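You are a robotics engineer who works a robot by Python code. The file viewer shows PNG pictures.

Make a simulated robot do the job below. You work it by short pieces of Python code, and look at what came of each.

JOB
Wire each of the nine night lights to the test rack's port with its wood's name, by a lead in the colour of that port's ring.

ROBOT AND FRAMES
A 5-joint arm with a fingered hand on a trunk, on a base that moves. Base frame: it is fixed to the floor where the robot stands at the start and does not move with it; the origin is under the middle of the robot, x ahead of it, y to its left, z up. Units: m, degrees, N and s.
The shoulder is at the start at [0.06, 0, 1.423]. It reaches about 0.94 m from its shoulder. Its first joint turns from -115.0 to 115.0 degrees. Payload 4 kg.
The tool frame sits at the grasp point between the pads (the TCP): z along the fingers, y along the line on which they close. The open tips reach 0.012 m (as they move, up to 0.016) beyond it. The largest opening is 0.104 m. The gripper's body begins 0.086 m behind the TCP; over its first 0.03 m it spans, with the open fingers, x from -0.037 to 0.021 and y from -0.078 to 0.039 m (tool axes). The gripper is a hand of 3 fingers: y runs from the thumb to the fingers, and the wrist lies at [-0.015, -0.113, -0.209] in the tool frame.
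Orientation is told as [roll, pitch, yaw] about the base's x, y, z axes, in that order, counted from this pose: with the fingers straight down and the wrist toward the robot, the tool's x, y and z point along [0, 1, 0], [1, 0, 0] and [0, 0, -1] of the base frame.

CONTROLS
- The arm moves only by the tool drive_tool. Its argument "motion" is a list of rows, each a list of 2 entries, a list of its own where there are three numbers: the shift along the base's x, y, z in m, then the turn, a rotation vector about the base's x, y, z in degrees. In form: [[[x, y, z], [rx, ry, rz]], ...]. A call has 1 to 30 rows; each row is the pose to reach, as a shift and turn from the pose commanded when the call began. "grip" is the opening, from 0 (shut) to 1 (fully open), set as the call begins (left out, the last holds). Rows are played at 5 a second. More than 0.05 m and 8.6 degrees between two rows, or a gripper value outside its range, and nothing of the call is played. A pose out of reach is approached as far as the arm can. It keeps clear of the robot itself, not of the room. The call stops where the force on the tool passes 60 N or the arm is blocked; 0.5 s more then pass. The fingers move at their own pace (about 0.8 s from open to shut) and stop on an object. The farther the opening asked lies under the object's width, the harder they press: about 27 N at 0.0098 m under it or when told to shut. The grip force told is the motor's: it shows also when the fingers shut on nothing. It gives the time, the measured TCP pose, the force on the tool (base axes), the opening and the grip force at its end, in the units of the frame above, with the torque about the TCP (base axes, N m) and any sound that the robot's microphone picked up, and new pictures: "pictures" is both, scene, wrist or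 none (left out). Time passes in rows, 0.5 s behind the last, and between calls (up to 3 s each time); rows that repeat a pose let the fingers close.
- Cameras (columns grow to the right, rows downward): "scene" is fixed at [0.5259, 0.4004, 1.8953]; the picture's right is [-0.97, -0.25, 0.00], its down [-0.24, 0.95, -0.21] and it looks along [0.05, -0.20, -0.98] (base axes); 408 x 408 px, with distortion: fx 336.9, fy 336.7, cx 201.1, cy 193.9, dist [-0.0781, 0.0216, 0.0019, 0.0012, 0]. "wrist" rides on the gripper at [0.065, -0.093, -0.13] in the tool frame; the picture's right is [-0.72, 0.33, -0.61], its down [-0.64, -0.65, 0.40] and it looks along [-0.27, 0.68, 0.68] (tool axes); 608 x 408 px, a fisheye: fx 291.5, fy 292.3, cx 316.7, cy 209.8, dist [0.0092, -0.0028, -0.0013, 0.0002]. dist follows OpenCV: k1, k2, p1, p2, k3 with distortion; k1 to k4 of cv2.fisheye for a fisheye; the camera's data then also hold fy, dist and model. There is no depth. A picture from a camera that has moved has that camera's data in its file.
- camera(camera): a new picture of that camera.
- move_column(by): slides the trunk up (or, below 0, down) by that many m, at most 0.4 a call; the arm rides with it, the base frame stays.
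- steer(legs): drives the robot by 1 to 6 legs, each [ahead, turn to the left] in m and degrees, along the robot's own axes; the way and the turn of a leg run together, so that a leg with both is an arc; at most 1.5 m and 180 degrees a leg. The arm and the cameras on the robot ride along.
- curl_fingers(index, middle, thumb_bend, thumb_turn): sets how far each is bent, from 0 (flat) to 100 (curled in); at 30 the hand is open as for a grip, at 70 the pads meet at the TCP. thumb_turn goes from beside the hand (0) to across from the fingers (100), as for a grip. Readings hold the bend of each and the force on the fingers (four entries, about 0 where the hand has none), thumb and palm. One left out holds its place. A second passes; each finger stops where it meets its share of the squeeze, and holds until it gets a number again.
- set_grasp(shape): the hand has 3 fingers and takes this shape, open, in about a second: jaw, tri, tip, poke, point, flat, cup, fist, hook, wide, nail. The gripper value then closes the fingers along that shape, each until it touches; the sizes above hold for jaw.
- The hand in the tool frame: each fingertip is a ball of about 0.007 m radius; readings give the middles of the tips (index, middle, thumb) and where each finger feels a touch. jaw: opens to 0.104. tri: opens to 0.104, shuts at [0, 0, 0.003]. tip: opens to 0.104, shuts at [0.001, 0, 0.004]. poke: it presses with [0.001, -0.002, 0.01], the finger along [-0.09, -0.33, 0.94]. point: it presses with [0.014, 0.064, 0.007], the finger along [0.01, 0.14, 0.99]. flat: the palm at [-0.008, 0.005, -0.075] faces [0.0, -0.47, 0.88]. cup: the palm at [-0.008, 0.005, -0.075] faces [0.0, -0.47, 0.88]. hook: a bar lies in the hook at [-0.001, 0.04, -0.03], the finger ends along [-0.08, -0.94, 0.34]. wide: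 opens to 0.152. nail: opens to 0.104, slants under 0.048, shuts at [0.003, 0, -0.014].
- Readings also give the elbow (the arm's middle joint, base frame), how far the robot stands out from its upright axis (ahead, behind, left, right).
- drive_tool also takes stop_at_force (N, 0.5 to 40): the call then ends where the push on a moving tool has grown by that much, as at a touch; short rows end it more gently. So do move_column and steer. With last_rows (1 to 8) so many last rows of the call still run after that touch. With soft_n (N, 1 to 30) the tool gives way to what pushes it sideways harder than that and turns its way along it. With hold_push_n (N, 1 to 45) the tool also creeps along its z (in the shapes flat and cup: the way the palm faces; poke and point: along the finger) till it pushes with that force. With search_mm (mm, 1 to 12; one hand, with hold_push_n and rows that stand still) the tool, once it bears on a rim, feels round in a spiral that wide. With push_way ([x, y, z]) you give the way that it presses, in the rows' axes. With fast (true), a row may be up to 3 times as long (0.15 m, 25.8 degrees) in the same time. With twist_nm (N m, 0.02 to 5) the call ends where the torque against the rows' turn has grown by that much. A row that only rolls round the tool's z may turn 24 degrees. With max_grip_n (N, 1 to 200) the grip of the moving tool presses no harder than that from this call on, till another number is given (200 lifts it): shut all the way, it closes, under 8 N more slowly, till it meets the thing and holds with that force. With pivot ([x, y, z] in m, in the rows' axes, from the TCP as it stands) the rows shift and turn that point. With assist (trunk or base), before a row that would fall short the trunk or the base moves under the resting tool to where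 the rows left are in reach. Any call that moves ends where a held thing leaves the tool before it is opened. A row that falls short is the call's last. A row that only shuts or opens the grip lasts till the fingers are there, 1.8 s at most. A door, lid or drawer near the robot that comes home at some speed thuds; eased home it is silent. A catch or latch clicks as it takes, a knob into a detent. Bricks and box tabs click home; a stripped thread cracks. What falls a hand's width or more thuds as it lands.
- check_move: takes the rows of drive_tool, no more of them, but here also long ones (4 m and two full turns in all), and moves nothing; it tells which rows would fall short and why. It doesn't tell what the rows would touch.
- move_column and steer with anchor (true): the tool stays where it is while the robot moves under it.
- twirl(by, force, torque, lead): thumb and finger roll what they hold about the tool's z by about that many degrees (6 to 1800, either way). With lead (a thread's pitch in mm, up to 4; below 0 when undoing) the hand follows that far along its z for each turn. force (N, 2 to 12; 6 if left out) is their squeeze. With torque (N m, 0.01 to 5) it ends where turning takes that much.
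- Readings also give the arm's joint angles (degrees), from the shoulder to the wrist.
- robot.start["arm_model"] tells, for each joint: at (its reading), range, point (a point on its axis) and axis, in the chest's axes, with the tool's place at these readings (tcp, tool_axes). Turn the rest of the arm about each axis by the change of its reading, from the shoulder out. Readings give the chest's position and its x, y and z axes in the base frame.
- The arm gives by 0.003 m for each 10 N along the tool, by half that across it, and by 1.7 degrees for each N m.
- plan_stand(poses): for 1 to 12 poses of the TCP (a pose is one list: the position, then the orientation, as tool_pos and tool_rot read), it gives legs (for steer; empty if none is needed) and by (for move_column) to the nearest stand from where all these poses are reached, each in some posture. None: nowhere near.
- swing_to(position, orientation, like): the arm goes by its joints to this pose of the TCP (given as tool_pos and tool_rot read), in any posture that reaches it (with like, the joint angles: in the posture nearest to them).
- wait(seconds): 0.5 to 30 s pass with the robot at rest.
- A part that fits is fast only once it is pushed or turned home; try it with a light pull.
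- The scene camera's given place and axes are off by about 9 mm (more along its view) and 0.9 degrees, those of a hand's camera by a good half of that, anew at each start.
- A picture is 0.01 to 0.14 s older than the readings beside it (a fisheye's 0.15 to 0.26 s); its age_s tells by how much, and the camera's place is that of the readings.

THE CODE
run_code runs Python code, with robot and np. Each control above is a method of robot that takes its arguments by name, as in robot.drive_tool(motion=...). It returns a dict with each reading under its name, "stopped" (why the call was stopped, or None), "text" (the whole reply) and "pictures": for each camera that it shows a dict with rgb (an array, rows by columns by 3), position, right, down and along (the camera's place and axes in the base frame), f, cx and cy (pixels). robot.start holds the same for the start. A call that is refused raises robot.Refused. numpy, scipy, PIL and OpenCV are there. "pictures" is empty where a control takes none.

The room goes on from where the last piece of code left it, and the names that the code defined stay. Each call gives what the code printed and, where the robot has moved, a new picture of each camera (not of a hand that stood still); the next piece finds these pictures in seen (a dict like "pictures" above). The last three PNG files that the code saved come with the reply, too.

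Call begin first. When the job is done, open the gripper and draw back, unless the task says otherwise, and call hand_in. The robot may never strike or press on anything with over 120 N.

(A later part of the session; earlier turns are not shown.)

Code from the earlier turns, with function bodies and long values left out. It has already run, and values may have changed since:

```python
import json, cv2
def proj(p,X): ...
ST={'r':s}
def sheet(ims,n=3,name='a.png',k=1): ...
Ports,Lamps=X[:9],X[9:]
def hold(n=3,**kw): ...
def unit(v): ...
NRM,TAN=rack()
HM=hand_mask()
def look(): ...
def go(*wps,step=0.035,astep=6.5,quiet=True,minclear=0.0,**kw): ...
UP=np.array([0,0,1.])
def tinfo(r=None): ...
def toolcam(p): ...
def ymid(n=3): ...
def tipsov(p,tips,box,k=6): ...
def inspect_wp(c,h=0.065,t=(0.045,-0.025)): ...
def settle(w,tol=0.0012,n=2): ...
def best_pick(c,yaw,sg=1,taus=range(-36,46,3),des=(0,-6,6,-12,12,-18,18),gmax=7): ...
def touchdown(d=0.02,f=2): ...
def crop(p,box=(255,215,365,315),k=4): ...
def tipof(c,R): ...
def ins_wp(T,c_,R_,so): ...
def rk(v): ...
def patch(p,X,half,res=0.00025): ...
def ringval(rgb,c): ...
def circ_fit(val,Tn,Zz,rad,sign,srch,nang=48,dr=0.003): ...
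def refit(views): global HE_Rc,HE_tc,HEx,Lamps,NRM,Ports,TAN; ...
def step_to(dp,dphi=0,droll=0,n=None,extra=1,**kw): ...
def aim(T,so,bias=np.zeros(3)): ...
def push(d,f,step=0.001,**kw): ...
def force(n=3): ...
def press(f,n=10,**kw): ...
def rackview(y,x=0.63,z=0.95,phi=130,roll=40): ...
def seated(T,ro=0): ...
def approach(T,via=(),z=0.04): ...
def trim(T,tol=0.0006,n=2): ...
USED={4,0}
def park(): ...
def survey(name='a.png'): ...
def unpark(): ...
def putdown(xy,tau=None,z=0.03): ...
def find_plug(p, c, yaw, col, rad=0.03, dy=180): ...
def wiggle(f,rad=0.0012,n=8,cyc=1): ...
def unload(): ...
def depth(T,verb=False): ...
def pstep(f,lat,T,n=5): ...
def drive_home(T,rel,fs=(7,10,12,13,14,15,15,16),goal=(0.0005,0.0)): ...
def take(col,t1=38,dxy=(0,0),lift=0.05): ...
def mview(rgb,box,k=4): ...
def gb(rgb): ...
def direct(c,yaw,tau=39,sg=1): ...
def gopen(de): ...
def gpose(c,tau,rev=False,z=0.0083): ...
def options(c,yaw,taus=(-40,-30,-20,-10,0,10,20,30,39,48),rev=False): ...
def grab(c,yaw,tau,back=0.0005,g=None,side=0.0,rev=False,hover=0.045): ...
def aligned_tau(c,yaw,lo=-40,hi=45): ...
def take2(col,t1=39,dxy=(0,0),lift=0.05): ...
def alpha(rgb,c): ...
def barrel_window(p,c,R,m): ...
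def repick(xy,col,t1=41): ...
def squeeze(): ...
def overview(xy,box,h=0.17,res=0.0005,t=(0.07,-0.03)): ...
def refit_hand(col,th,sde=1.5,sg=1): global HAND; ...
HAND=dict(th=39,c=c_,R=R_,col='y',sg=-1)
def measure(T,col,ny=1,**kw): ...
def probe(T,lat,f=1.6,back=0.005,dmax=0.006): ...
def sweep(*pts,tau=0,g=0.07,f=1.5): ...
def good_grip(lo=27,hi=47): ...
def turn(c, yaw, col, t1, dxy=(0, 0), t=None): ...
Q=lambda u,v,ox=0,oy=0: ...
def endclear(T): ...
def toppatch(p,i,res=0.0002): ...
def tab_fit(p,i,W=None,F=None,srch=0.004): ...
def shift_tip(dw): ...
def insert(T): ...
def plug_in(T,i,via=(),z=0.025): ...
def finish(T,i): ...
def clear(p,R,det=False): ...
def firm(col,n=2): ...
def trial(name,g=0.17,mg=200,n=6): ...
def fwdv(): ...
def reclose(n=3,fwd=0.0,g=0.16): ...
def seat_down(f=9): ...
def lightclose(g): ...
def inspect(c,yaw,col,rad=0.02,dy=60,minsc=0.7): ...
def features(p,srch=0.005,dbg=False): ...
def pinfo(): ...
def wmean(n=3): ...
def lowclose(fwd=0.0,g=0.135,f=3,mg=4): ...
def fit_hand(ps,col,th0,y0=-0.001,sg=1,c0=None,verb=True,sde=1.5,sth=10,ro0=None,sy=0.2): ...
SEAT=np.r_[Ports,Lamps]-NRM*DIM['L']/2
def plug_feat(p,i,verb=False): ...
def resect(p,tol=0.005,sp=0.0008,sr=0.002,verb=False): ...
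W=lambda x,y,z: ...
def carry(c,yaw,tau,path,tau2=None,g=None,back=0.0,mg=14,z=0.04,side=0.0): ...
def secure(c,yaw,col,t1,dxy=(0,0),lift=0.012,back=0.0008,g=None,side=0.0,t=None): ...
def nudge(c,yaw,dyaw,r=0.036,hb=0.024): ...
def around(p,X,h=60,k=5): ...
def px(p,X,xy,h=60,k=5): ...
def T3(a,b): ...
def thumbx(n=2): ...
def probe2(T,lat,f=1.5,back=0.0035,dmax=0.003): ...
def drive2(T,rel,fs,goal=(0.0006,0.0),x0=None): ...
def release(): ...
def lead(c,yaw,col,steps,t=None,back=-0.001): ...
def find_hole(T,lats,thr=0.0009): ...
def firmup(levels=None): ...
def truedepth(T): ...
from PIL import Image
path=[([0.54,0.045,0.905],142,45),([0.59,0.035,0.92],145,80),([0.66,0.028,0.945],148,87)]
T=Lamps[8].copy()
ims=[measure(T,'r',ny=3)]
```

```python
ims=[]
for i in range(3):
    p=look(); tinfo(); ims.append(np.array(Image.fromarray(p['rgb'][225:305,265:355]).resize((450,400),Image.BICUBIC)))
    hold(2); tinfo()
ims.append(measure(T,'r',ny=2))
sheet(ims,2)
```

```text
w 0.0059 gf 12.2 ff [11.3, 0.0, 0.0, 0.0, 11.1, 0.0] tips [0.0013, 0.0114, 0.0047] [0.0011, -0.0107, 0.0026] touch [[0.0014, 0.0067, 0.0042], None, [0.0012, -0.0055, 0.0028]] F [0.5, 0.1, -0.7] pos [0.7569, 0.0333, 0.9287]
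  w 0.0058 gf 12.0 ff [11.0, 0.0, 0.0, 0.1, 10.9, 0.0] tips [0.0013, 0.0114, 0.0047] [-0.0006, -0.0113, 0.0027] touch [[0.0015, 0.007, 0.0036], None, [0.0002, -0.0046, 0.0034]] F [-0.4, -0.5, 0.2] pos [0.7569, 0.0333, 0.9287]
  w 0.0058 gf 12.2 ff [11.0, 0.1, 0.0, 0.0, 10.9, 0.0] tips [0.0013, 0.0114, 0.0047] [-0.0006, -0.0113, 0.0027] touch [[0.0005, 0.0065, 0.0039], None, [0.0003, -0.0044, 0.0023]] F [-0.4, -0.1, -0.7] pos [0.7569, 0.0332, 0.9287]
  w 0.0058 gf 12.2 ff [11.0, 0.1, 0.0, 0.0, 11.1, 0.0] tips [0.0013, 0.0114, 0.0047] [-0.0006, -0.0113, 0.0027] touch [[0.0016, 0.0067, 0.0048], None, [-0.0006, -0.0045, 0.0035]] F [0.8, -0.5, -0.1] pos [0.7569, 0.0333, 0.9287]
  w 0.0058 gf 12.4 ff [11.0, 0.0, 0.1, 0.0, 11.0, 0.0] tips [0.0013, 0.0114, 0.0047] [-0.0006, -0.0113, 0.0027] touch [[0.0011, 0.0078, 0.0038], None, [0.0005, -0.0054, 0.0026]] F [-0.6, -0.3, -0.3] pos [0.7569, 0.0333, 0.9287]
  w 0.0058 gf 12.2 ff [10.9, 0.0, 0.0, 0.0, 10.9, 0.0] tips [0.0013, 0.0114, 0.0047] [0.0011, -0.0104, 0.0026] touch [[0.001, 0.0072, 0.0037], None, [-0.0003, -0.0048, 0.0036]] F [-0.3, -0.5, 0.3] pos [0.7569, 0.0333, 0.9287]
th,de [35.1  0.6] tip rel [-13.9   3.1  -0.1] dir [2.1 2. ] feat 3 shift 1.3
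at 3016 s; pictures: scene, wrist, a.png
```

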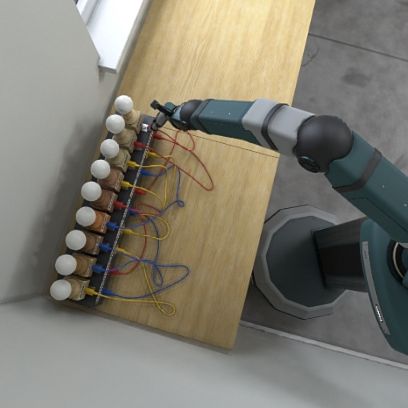

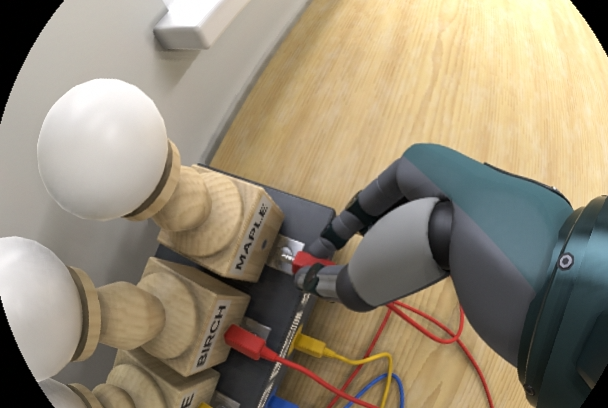

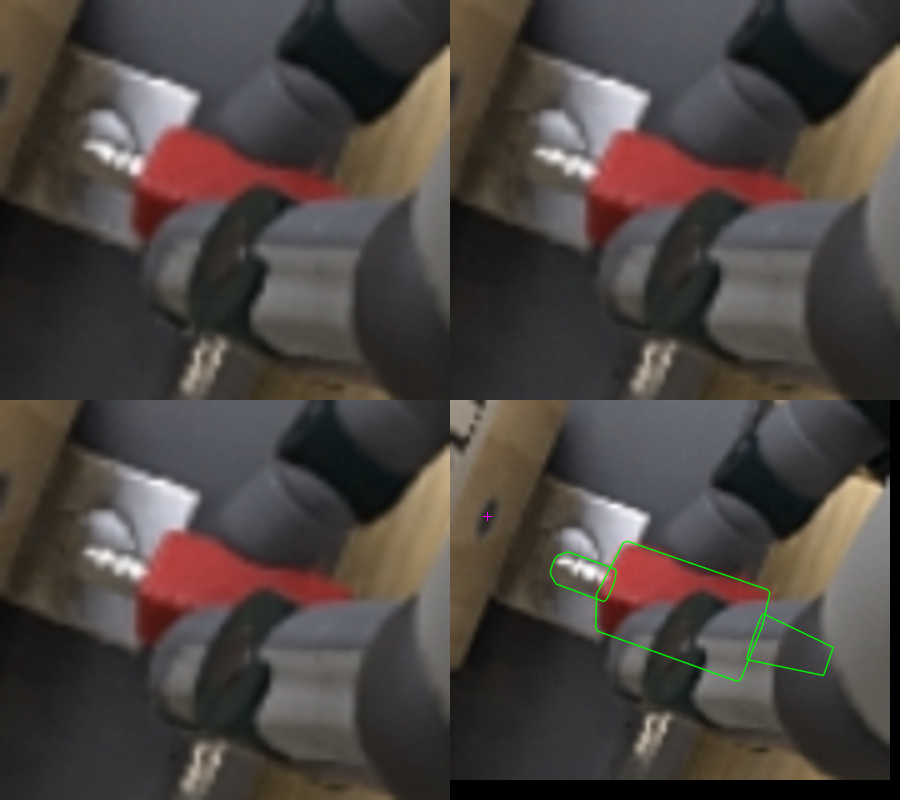

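```python
aim(T,0.006,UP*0.0005); ims=[measure(T,'r',ny=2)]; tinfo(); ims.append(measure(T,'r',ny=2)); sheet(ims,2,k=1.3)
```

```text
th,de [34.4  0.1] tip rel [-4.7 -1.6 -0.6] dir [-0.1  1. ] feat 3 shift 1.1
  w 0.0058 gf 12.1 ff [10.8, 0.1, 0.0, 0.0, 10.9, 0.1] tips [0.0013, 0.0114, 0.0047] [0.0011, -0.0104, 0.0026] touch [[0.0015, 0.0068, 0.0043], None, [0.0014, -0.0039, 0.0042]] F [-0.1, 1.1, 0.6] pos [0.7649, 0.03, 0.9294]
th,de [34.3 -0. ] tip rel [-4.7 -1.5 -0.8] dir [-0.1  1.1] feat 3 shift 1.1
at 3019 s; pictures: scene, wrist, a.png
```

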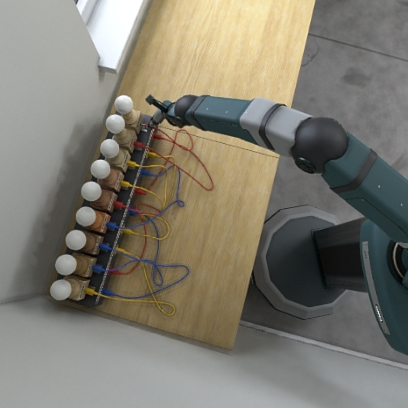

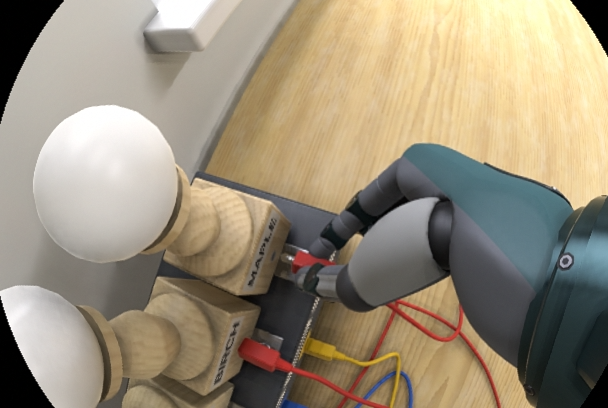

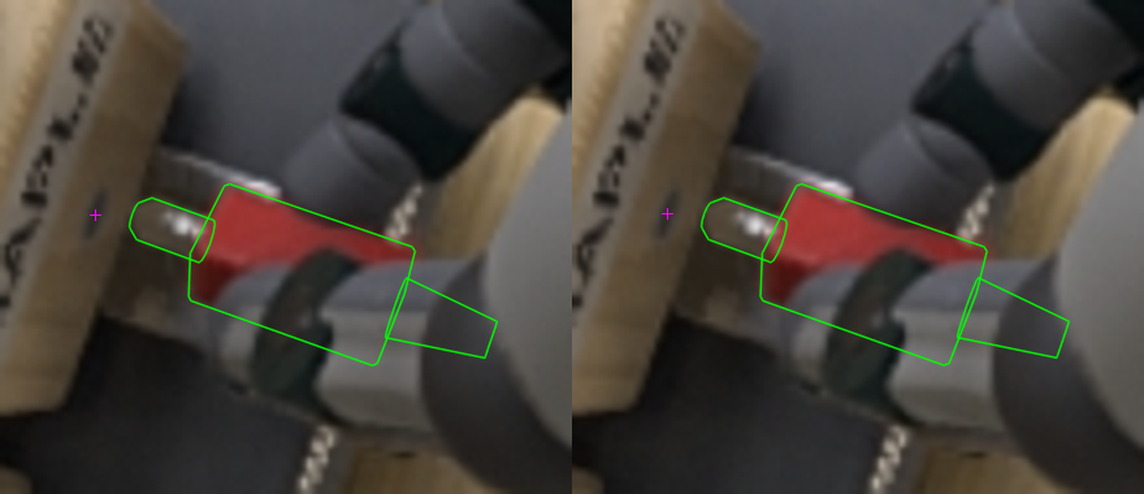

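```python
rel,im,dx=probe2(T,(0,0)); tinfo(); rel2,im2=truedepth(T); sheet([im,im2],2,k=1.3)
```

```text
probe [0. 0.] pre [-3.9 -0.4 -1. ] -> [0.5 0.5 0.2] stop F [-1.1 -0.3 -0.4] tips 0.0013 0.0012
  w 0.0058 gf 11.7 ff [11.2, 0.0, 0.0, 0.0, 11.0, 0.1] tips [0.0013, 0.0114, 0.0047] [0.0012, -0.0111, 0.0028] touch [[0.0009, 0.0064, 0.0036], None, [0.001, -0.0055, 0.0028]] F [-0.4, -0.4, 0.0] pos [0.7721, 0.031, 0.9292]
th,de [34.4  0.5] tip rel [0.6 0.3 0.1] dir [-0.3  0.9] feat 2 shift 0.3
at 3028 s; pictures: scene, wrist, a.png
```

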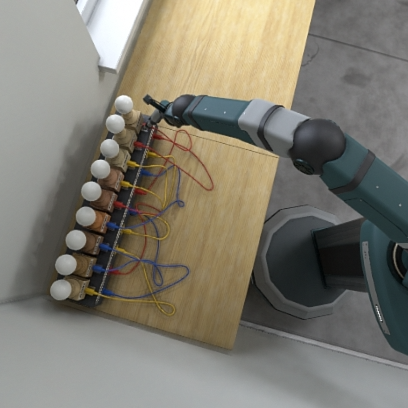

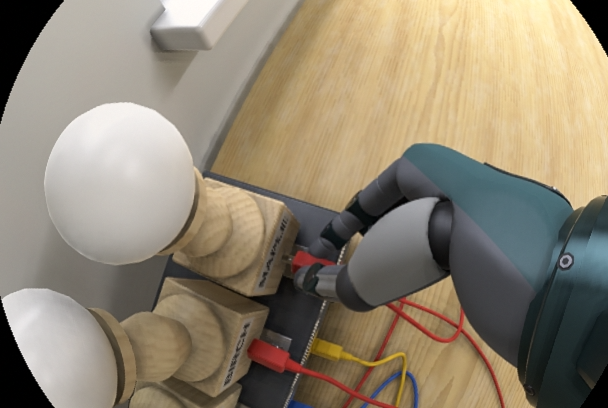

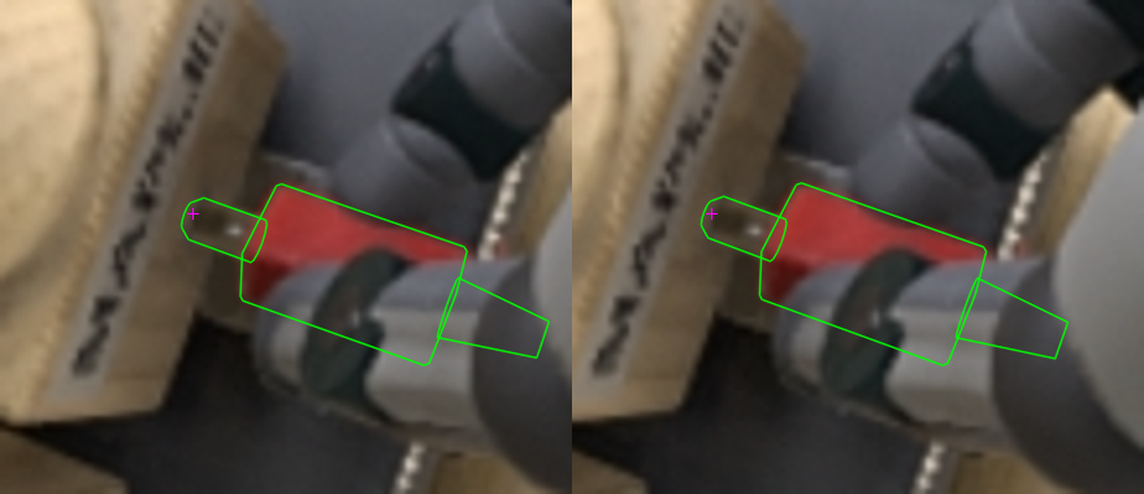

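```python
res,rel,ims=drive2(T,rel,(2,3),goal=(0.0002,0.0)); print(res,rel*1e3); tinfo(); sheet(ims,2,k=1.3)
```

```text
 p 2 rel [ 0.9  0.2 -0. ] F [-2.5 -0.2 -0.3] tx 0.0009 0.0012  
 p 3 rel [ 2.1 -0.7  0.3] F [-2.4 -1.2 -1.1] tx 0.0004 0.0012  
more [ 2.1253 -0.6863  0.3137]
  w 0.0061 gf 12.1 ff [22.8, 0.0, 0.0, 0.1, 21.7, 0.0] tips [0.0004, 0.0111, 0.0035] [0.0012, -0.0111, 0.0028] touch [[0.0003, 0.0066, 0.0038], None, [0.0006, -0.0061, 0.003]] F [-1.4, -1.4, -0.1] pos [0.7735, 0.0299, 0.929]
at 3031 s; pictures: scene, wrist, a.png
```

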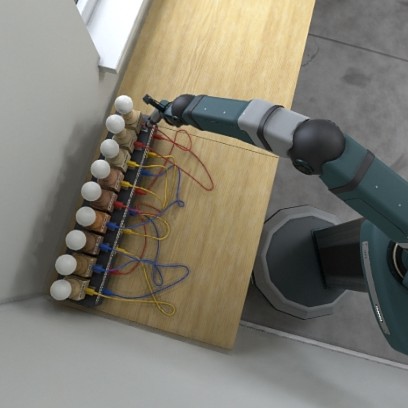

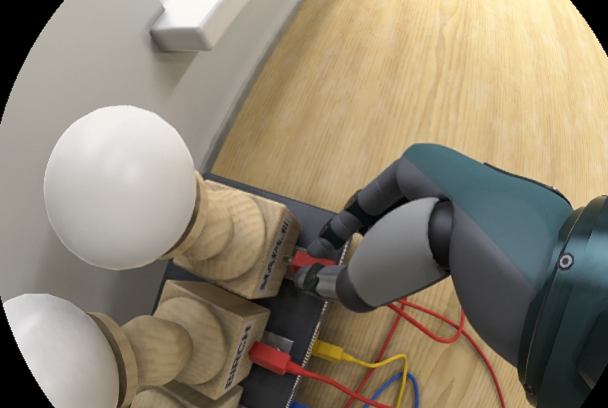

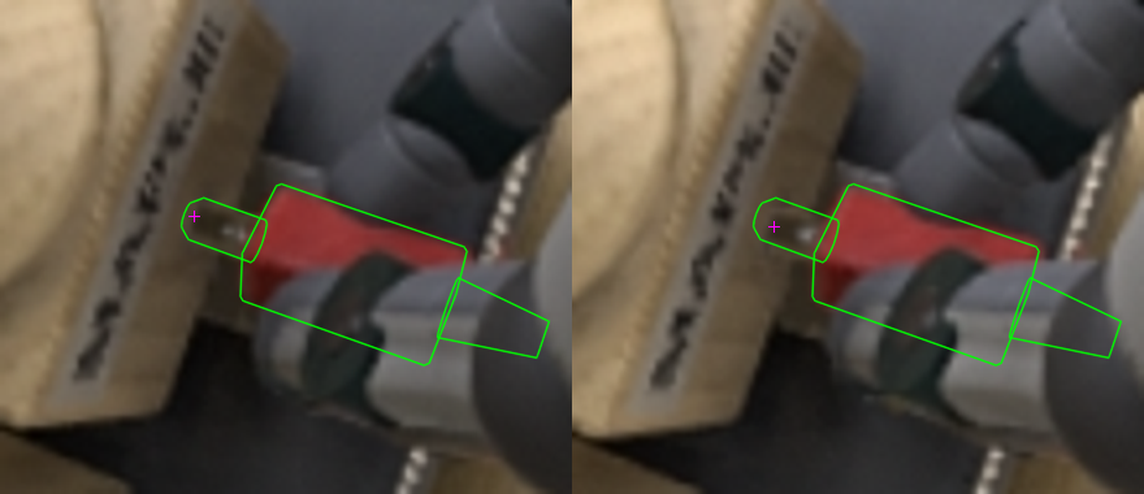

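```python
rel2,im2=truedepth(T)
res,rel,ims=drive2(T,rel,(4,5),goal=(0.0003,0.0)); print(res,rel*1e3); tinfo(); rel2,im3=truedepth(T); sheet([im2]+ims+[im3],2,k=1.3)
```

```text
th,de [34.3  0.8] tip rel [2.1 0.2 0.1] dir [-0.4  0.8] feat 2 shift 0.2
 p 4 rel [2.8 0.6 0.2] F [-3.2 -0.6  0. ] tx 0.0004 0.0014  
 p 5 rel [ 2.9  0.7 -0.5] F [-4.8 -0.9  0.9] tx 0.0004 0.0014  
more [ 2.9268  0.7098 -0.4556]
  w 0.0056 gf 27.1 ff [26.4, 0.0, 0.0, 0.0, 26.2, 0.1] tips [0.0004, 0.0111, 0.0035] [0.0014, -0.0103, 0.0027] touch [[0.0015, 0.006, 0.0039], None, [0.0011, -0.0061, 0.0026]] F [-4.9, 0.6, 1.6] pos [0.7749, 0.0322, 0.9293]
th,de [34.7  0.3] tip rel [ 2.4  0.5 -0.2] dir [0.2 0.8] feat 2 shift 0.5
at 3036 s; pictures: scene, wrist, a.png
```

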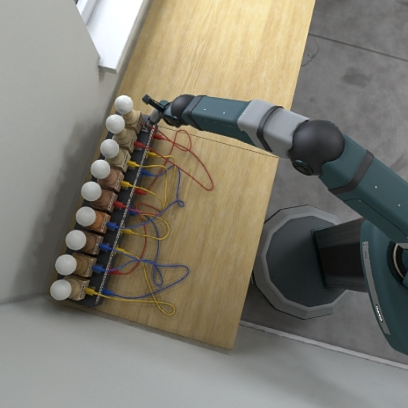

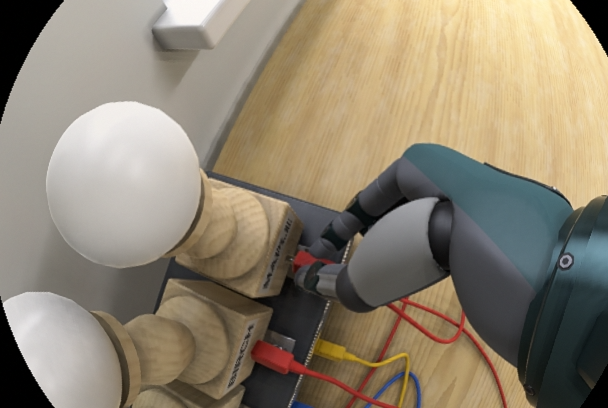

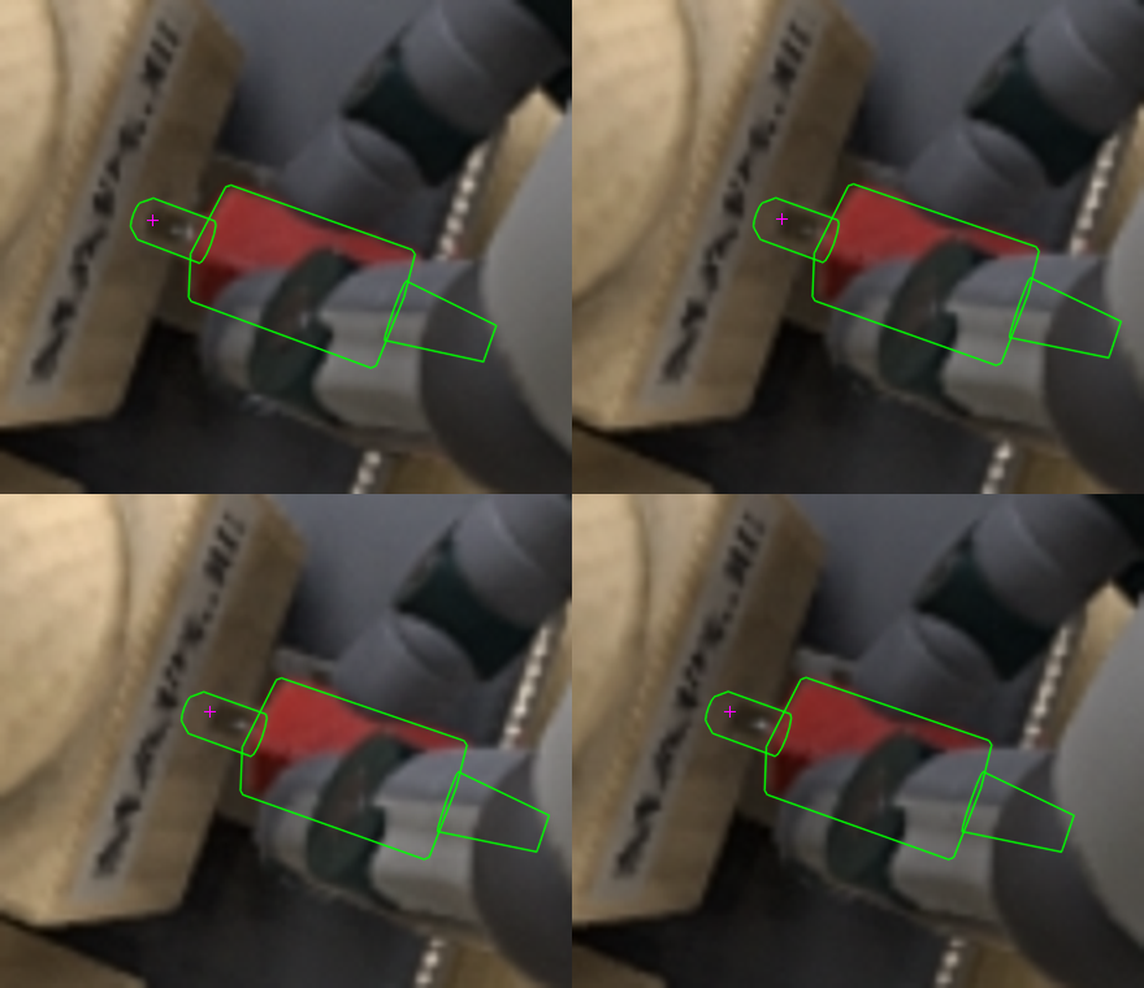

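```python
res,rel,ims=drive2(T,rel,(6,8,10),goal=(0.0004,0.0)); print(res,rel*1e3); tinfo(); rel2,im3=truedepth(T); sheet(ims+[im3],2,k=1.3)
```

```text
p 6 rel [ 3.9  0.4 -0.3] F [-5.3 -1.3  0.1] tx 0.0004 0.0014  
 p 8 rel [4.8 0.2 0.3] F [-6.7 -1.6 -0.1] tx 0.0004 0.0003  
 p 10 rel [ 6.2  0.1 -0.2] F [-9.8 -1.8  0. ] tx 0.0004 0.0003  
more [ 6.2151  0.0654 -0.1976]
  w 0.0056 gf 27.2 ff [27.4, 0.0, 0.1, 0.1, 26.1, 0.0] tips [0.0004, 0.0111, 0.0035] [0.0003, -0.0096, 0.0032] touch [[0.0013, 0.0061, 0.004], None, [0.0001, -0.0062, 0.0036]] F [-8.7, -1.9, 0.7] pos [0.7767, 0.0296, 0.9291]
th,de [36.8 -0.1] tip rel [ 4.6  0.5 -0.7] dir [ 1.5 -1.1] feat 2 shift 0.3
at 3041 s; pictures: scene, wrist, a.png
```

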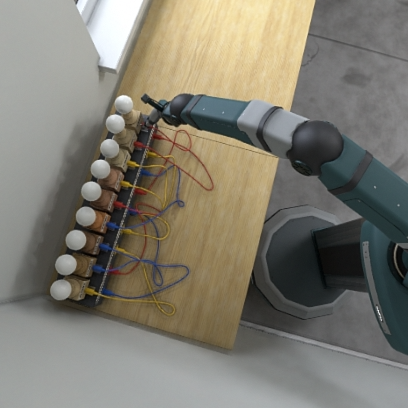

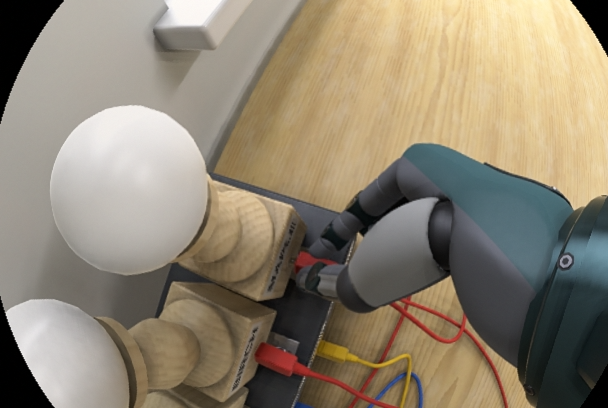

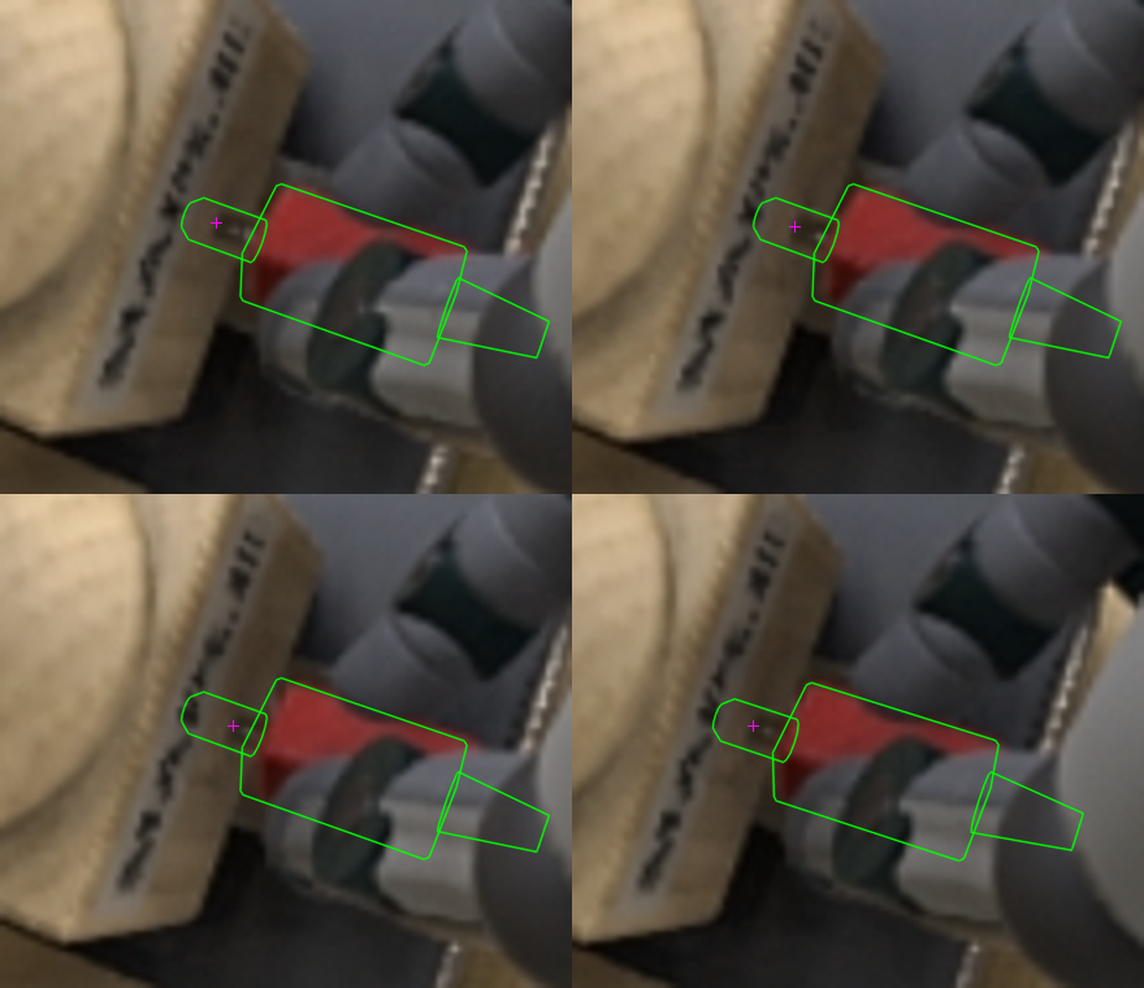

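```python
res,rel,ims=drive2(T,rel,(12,13,14,15,15),goal=(0.0006,0.0)); print(res,rel*1e3); tinfo(); sheet(ims[-4:],2,k=1.3)
```

```text
p 12 rel [ 8.7  1.  -0.9] F [-7.3 -3.4  1.2] tx 0.0004 0.0007  
 p 13 rel [10.5 -0.1  1.2] F [-10.5  -2.5  -0.6] tx 0.0004 0.0006  snap
 p 13 rel [10.9 -0.1  1. ] F [-11.3  -2.4  -1.6] tx 0.0004 0.0006  
snap [10.8787 -0.0551  1.0034]
  w 0.0056 gf 27.4 ff [28.0, 0.0, 0.0, 0.1, 25.4, 0.0] tips [0.0004, 0.0111, 0.0035] [0.0006, -0.0101, 0.0028] touch [[0.0011, 0.0068, 0.0033], None, [-0.0004, -0.0055, 0.0032]] F [-11.9, -2.8, -1.0] pos [0.7813, 0.0304, 0.9288]
at 3047 s; pictures: scene, wrist, a.png
```

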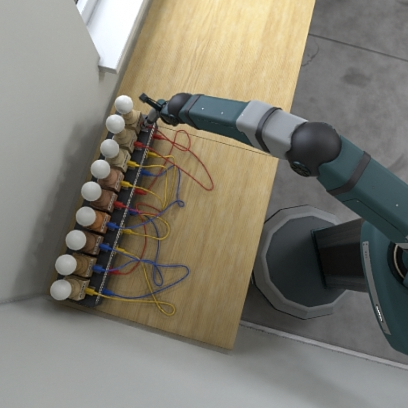

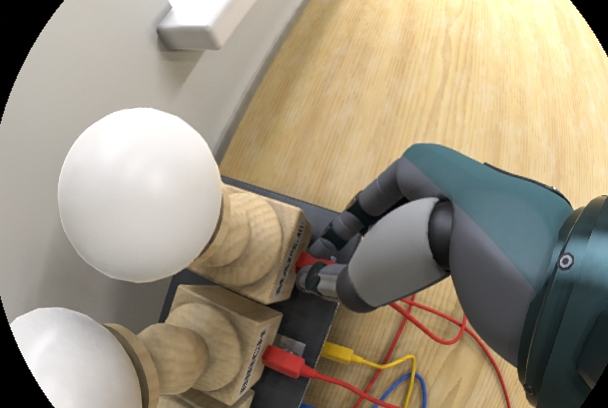

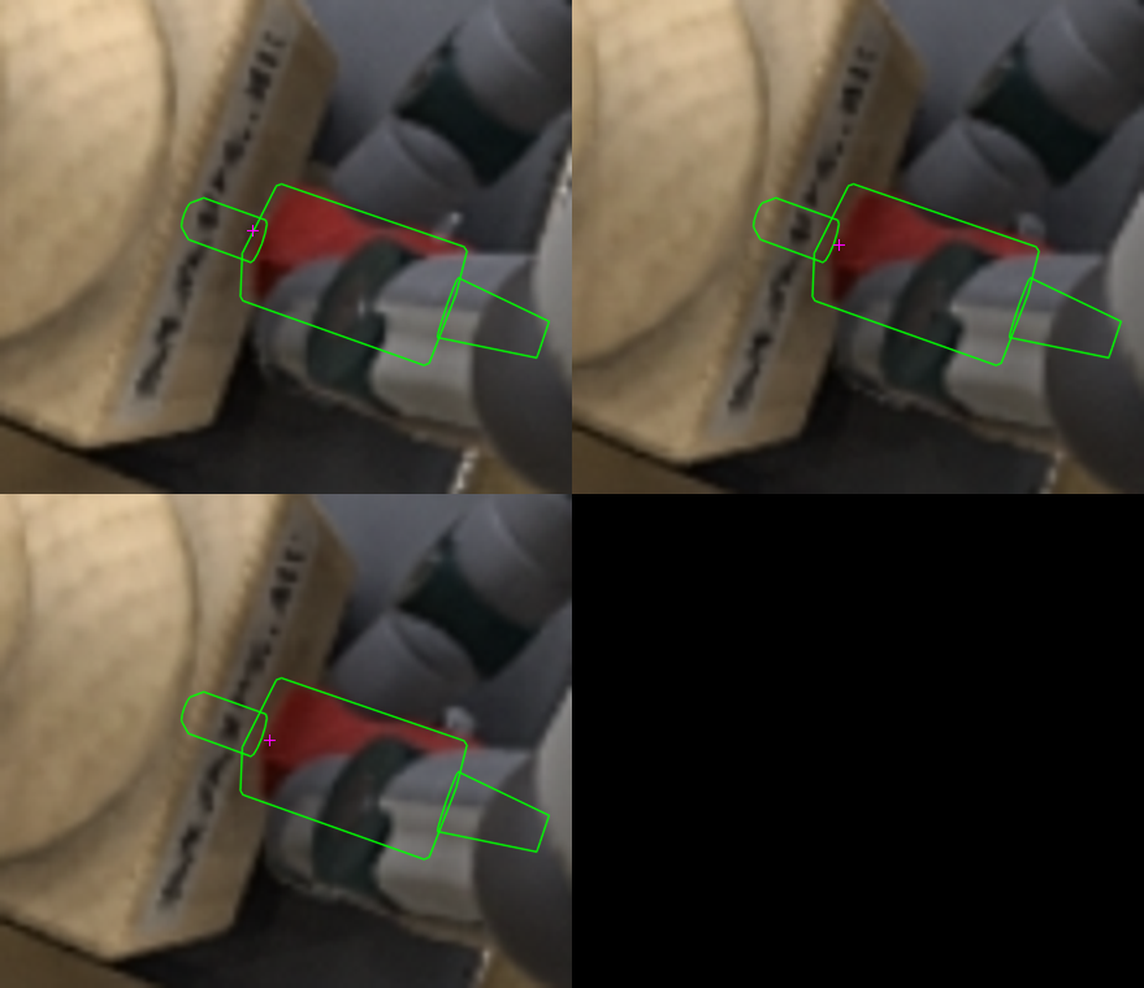

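```python
unload(); release(); im=finish(T,17); sheet([im],1,k=2); print(sorted(USED))
```

```text
unloaded [ 0.2  0.5 -0.4]
[0, 1, 2, 3, 4, 5, 6, 7, 8, 9, 10, 11, 12, 13, 14, 15, 16, 17]
at 3061 s; pictures: scene, wrist, a.png
```

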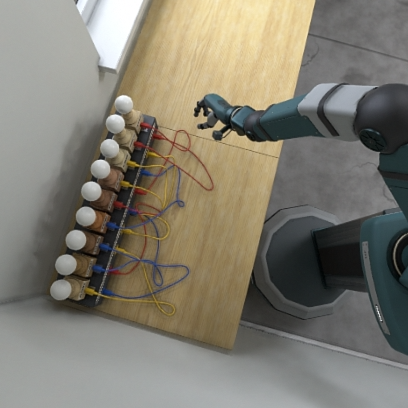

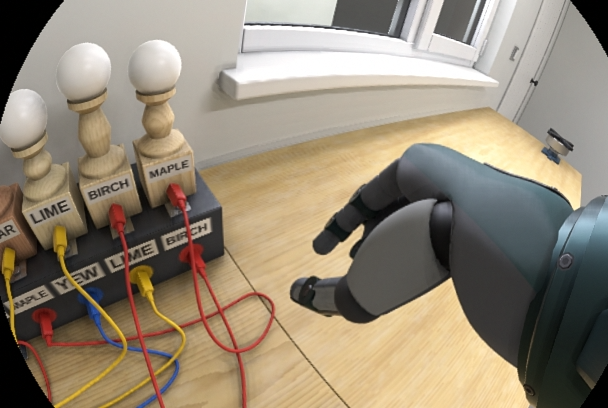

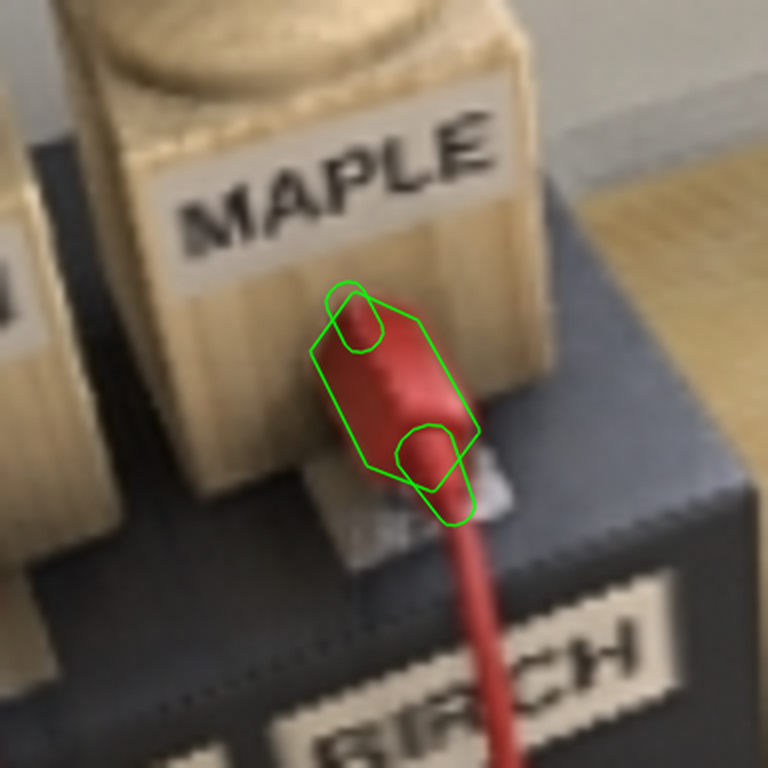

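```python
FV=[]
for y in (0.05,0.16,0.27,0.38,0.45):
    FV.append(rackview(y,0.60,1.0))
for j,nm in ((0,'a.png'),(2,'b.png'),(4,'c.png')):
    Image.fromarray(FV[j]['rgb']).resize((1520,1020),Image.LANCZOS).save(nm)
```

```text
at 3070 s; pictures: scene, wrist, a.png, b.png, c.png
```

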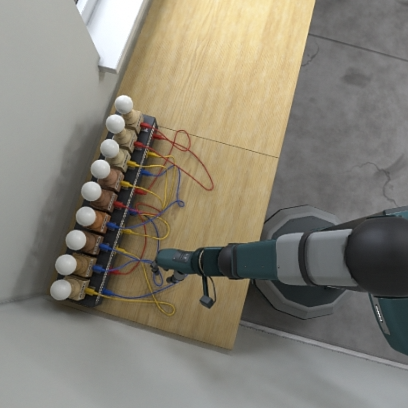

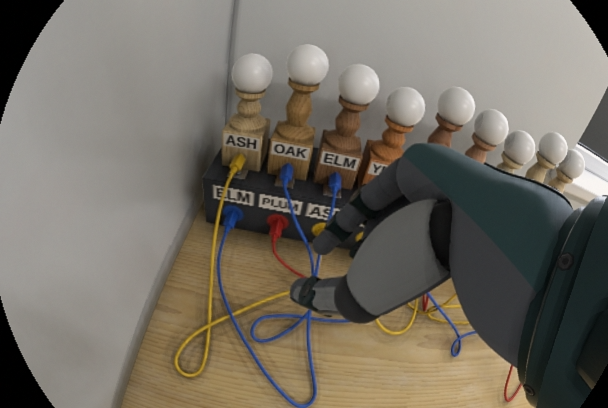

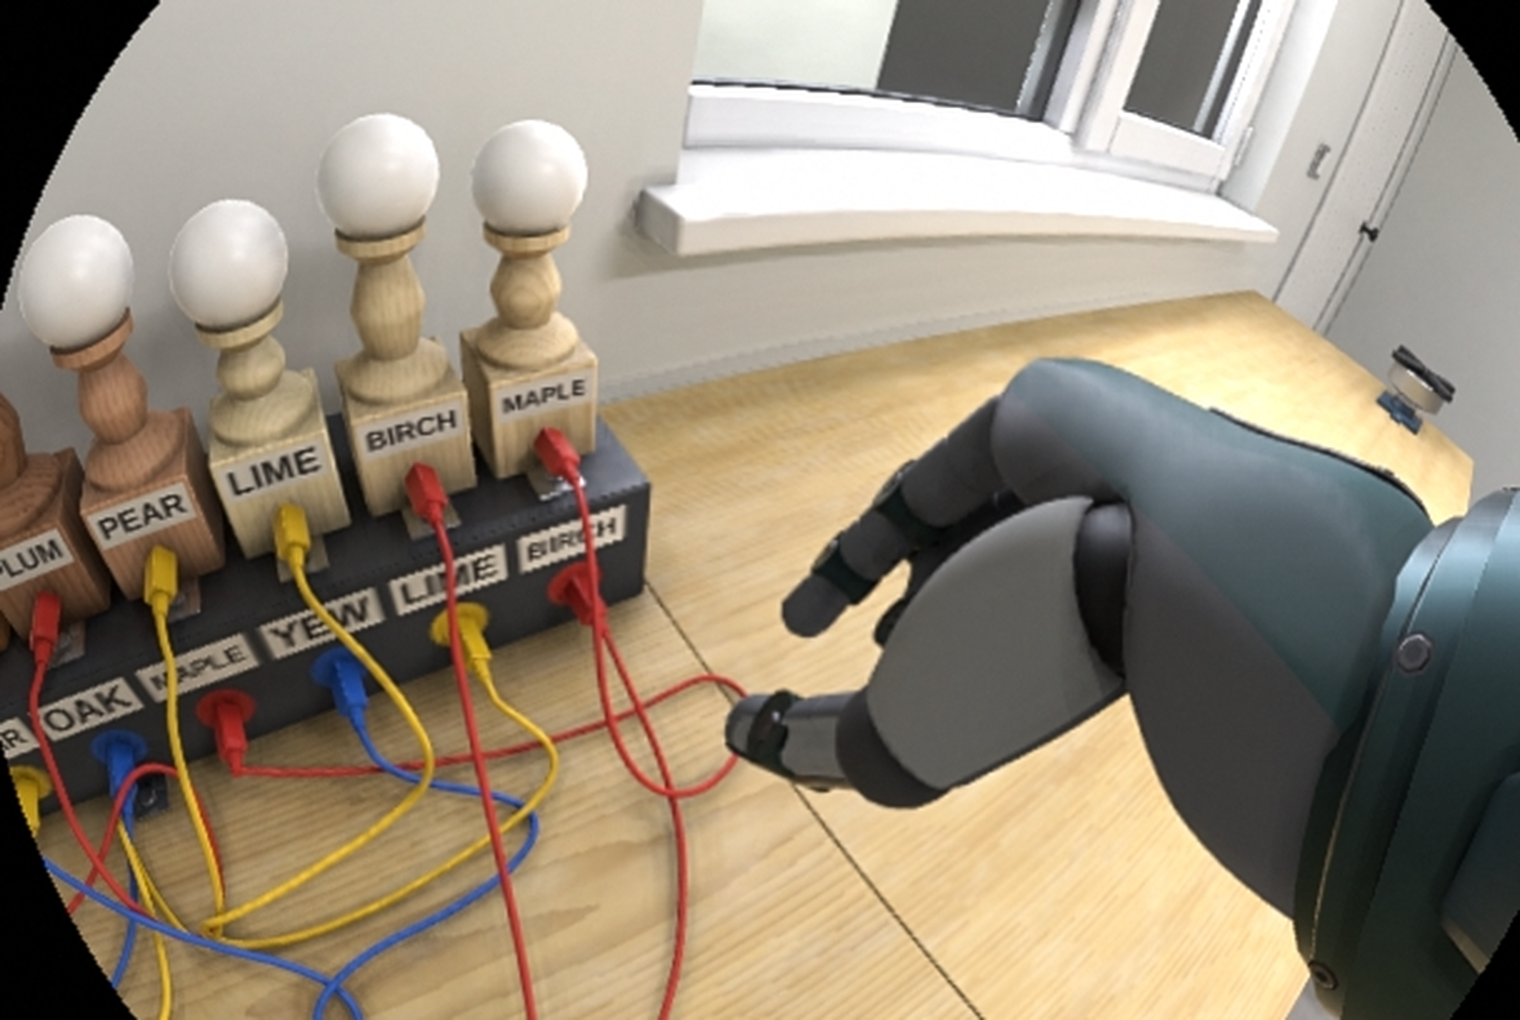

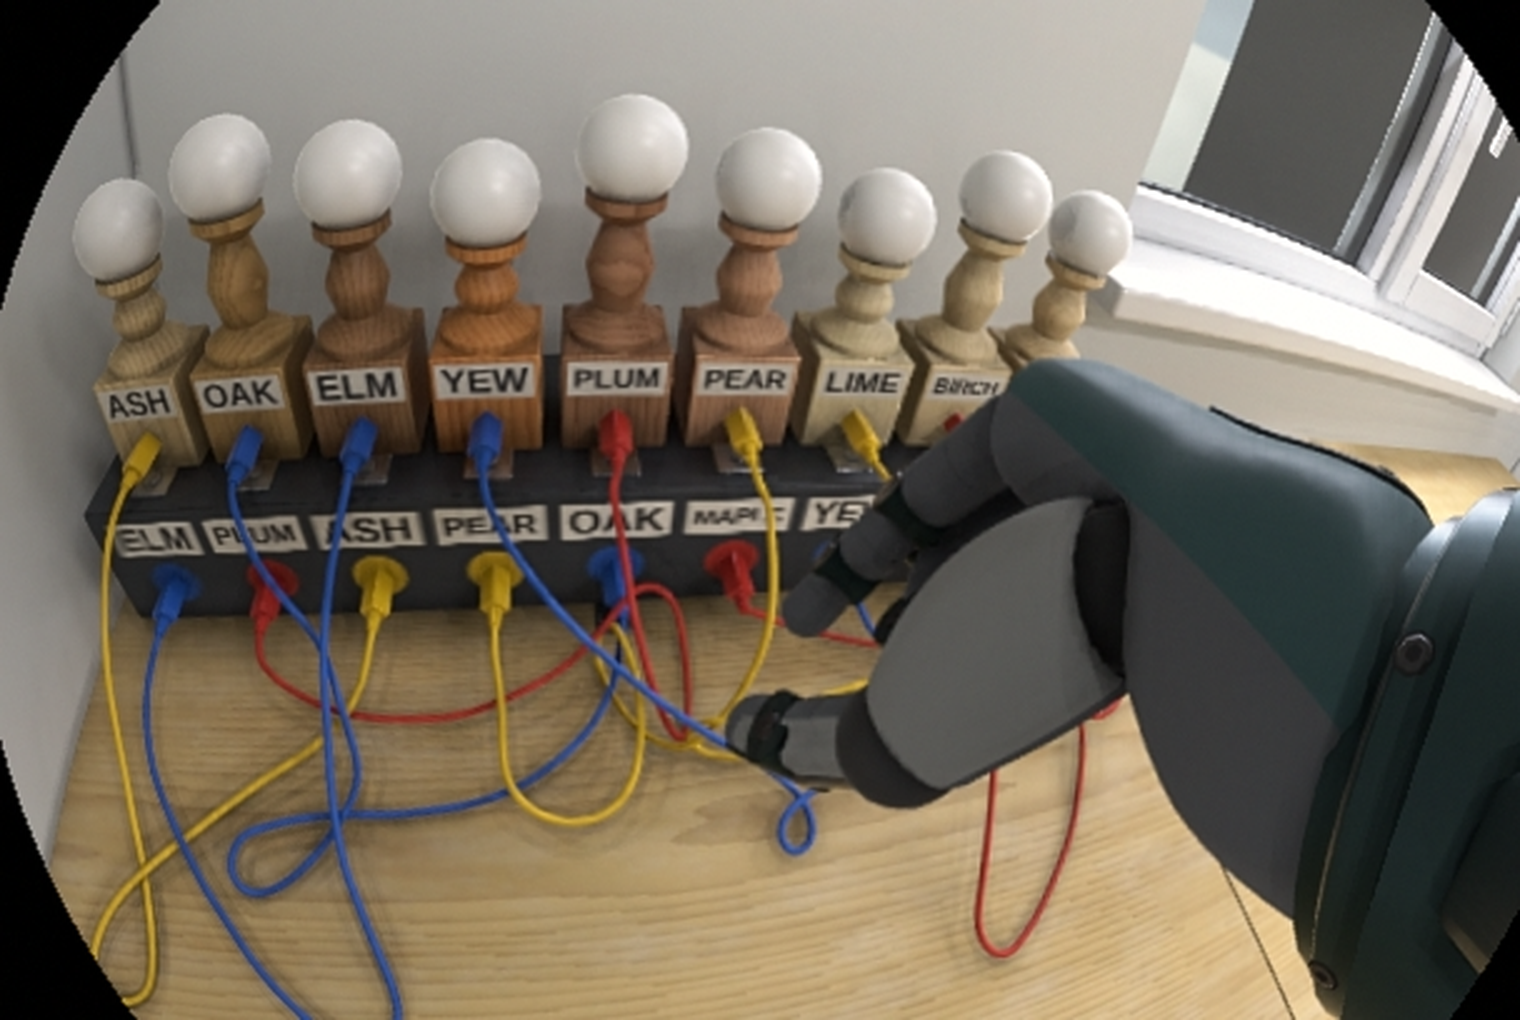

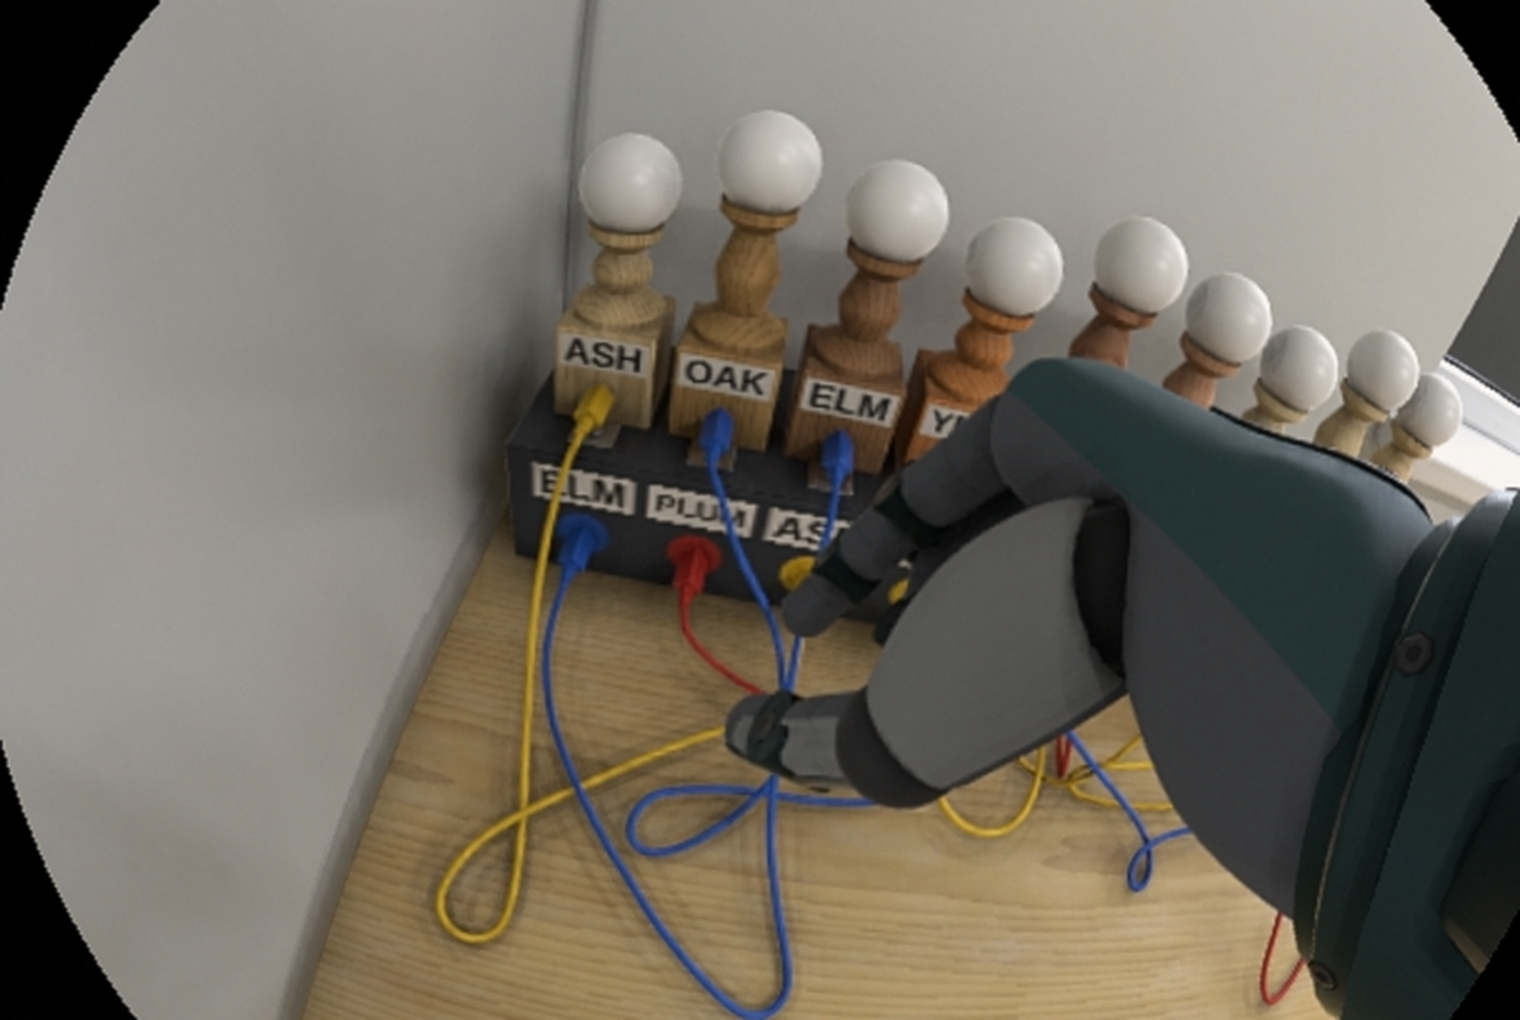

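```python
SV=[]
for y in (0.45,0.37,0.29,0.21,0.13,0.05,-0.02):
    go((np.array([0.675,y,1.0]),143,65)); SV.append(look())
XX_=np.r_[Ports,Lamps]; crops_=[]
SVr=[resect(p_)[0] for p_ in SV]
for i in range(18):
    best=None
    for p_ in SVr:
        uv=proj(p_,SEAT[i]); v_=SEAT[i]-p_['position']
        if not(30<uv[0]<578 and 28<uv[1]<380): continue
        if HM[max(0,int(uv[1])-14):int(uv[1])+14,max(0,int(uv[0])-14):int(uv[0])+14].any(): continue
        sc_=np.linalg.norm(v_)+0.1*abs(unit(v_)@NRM)
        if best is None or sc_<best[0]: best=(sc_,p_,uv)
    if best is None: print(i,'no view'); crops_.append(np.zeros((240,240,3),np.uint8)); continue
    _,p_,uv=best; plug_feat(p_,i,True)
    u0,v0=int(uv[0]),int(uv[1]); im_=np.array(Image.fromarray(p_['rgb']).crop((u0-30,v0-30,u0+30,v0+30)).resize((240,240),Image.BICUBIC)); cv2.putText(im_,str(i),(4,20),0,0.7,(255,255,255),2); crops_.append(im_)
sheet(crops_,6)
```

```text
9 rms 0.094 off [-0.1 -0.5 -0.2] roll -33
10 rms 0.239 off [-1.6 -1.9 -1.3] roll -31
11 rms 0.243 off [-1.   0.  -0.7] roll 145
12 rms 0.231 off [-1.1  0.  -0.8] roll 139
13 rms 0.182 off [-0.3 -0.1 -0.2] roll 152
14 rms 0.076 off [-0.4  0.  -0.3] roll 140
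15 rms 0.073 off [-0.4 -0.2 -0.2] roll 130
16 rms 0.093 off [-0.9  0.1 -0.5] roll 138
17 rms 0.097 off [-0.4 -0.1 -0.2] roll 131
at 3082 s; pictures: scene, wrist, a.png
```

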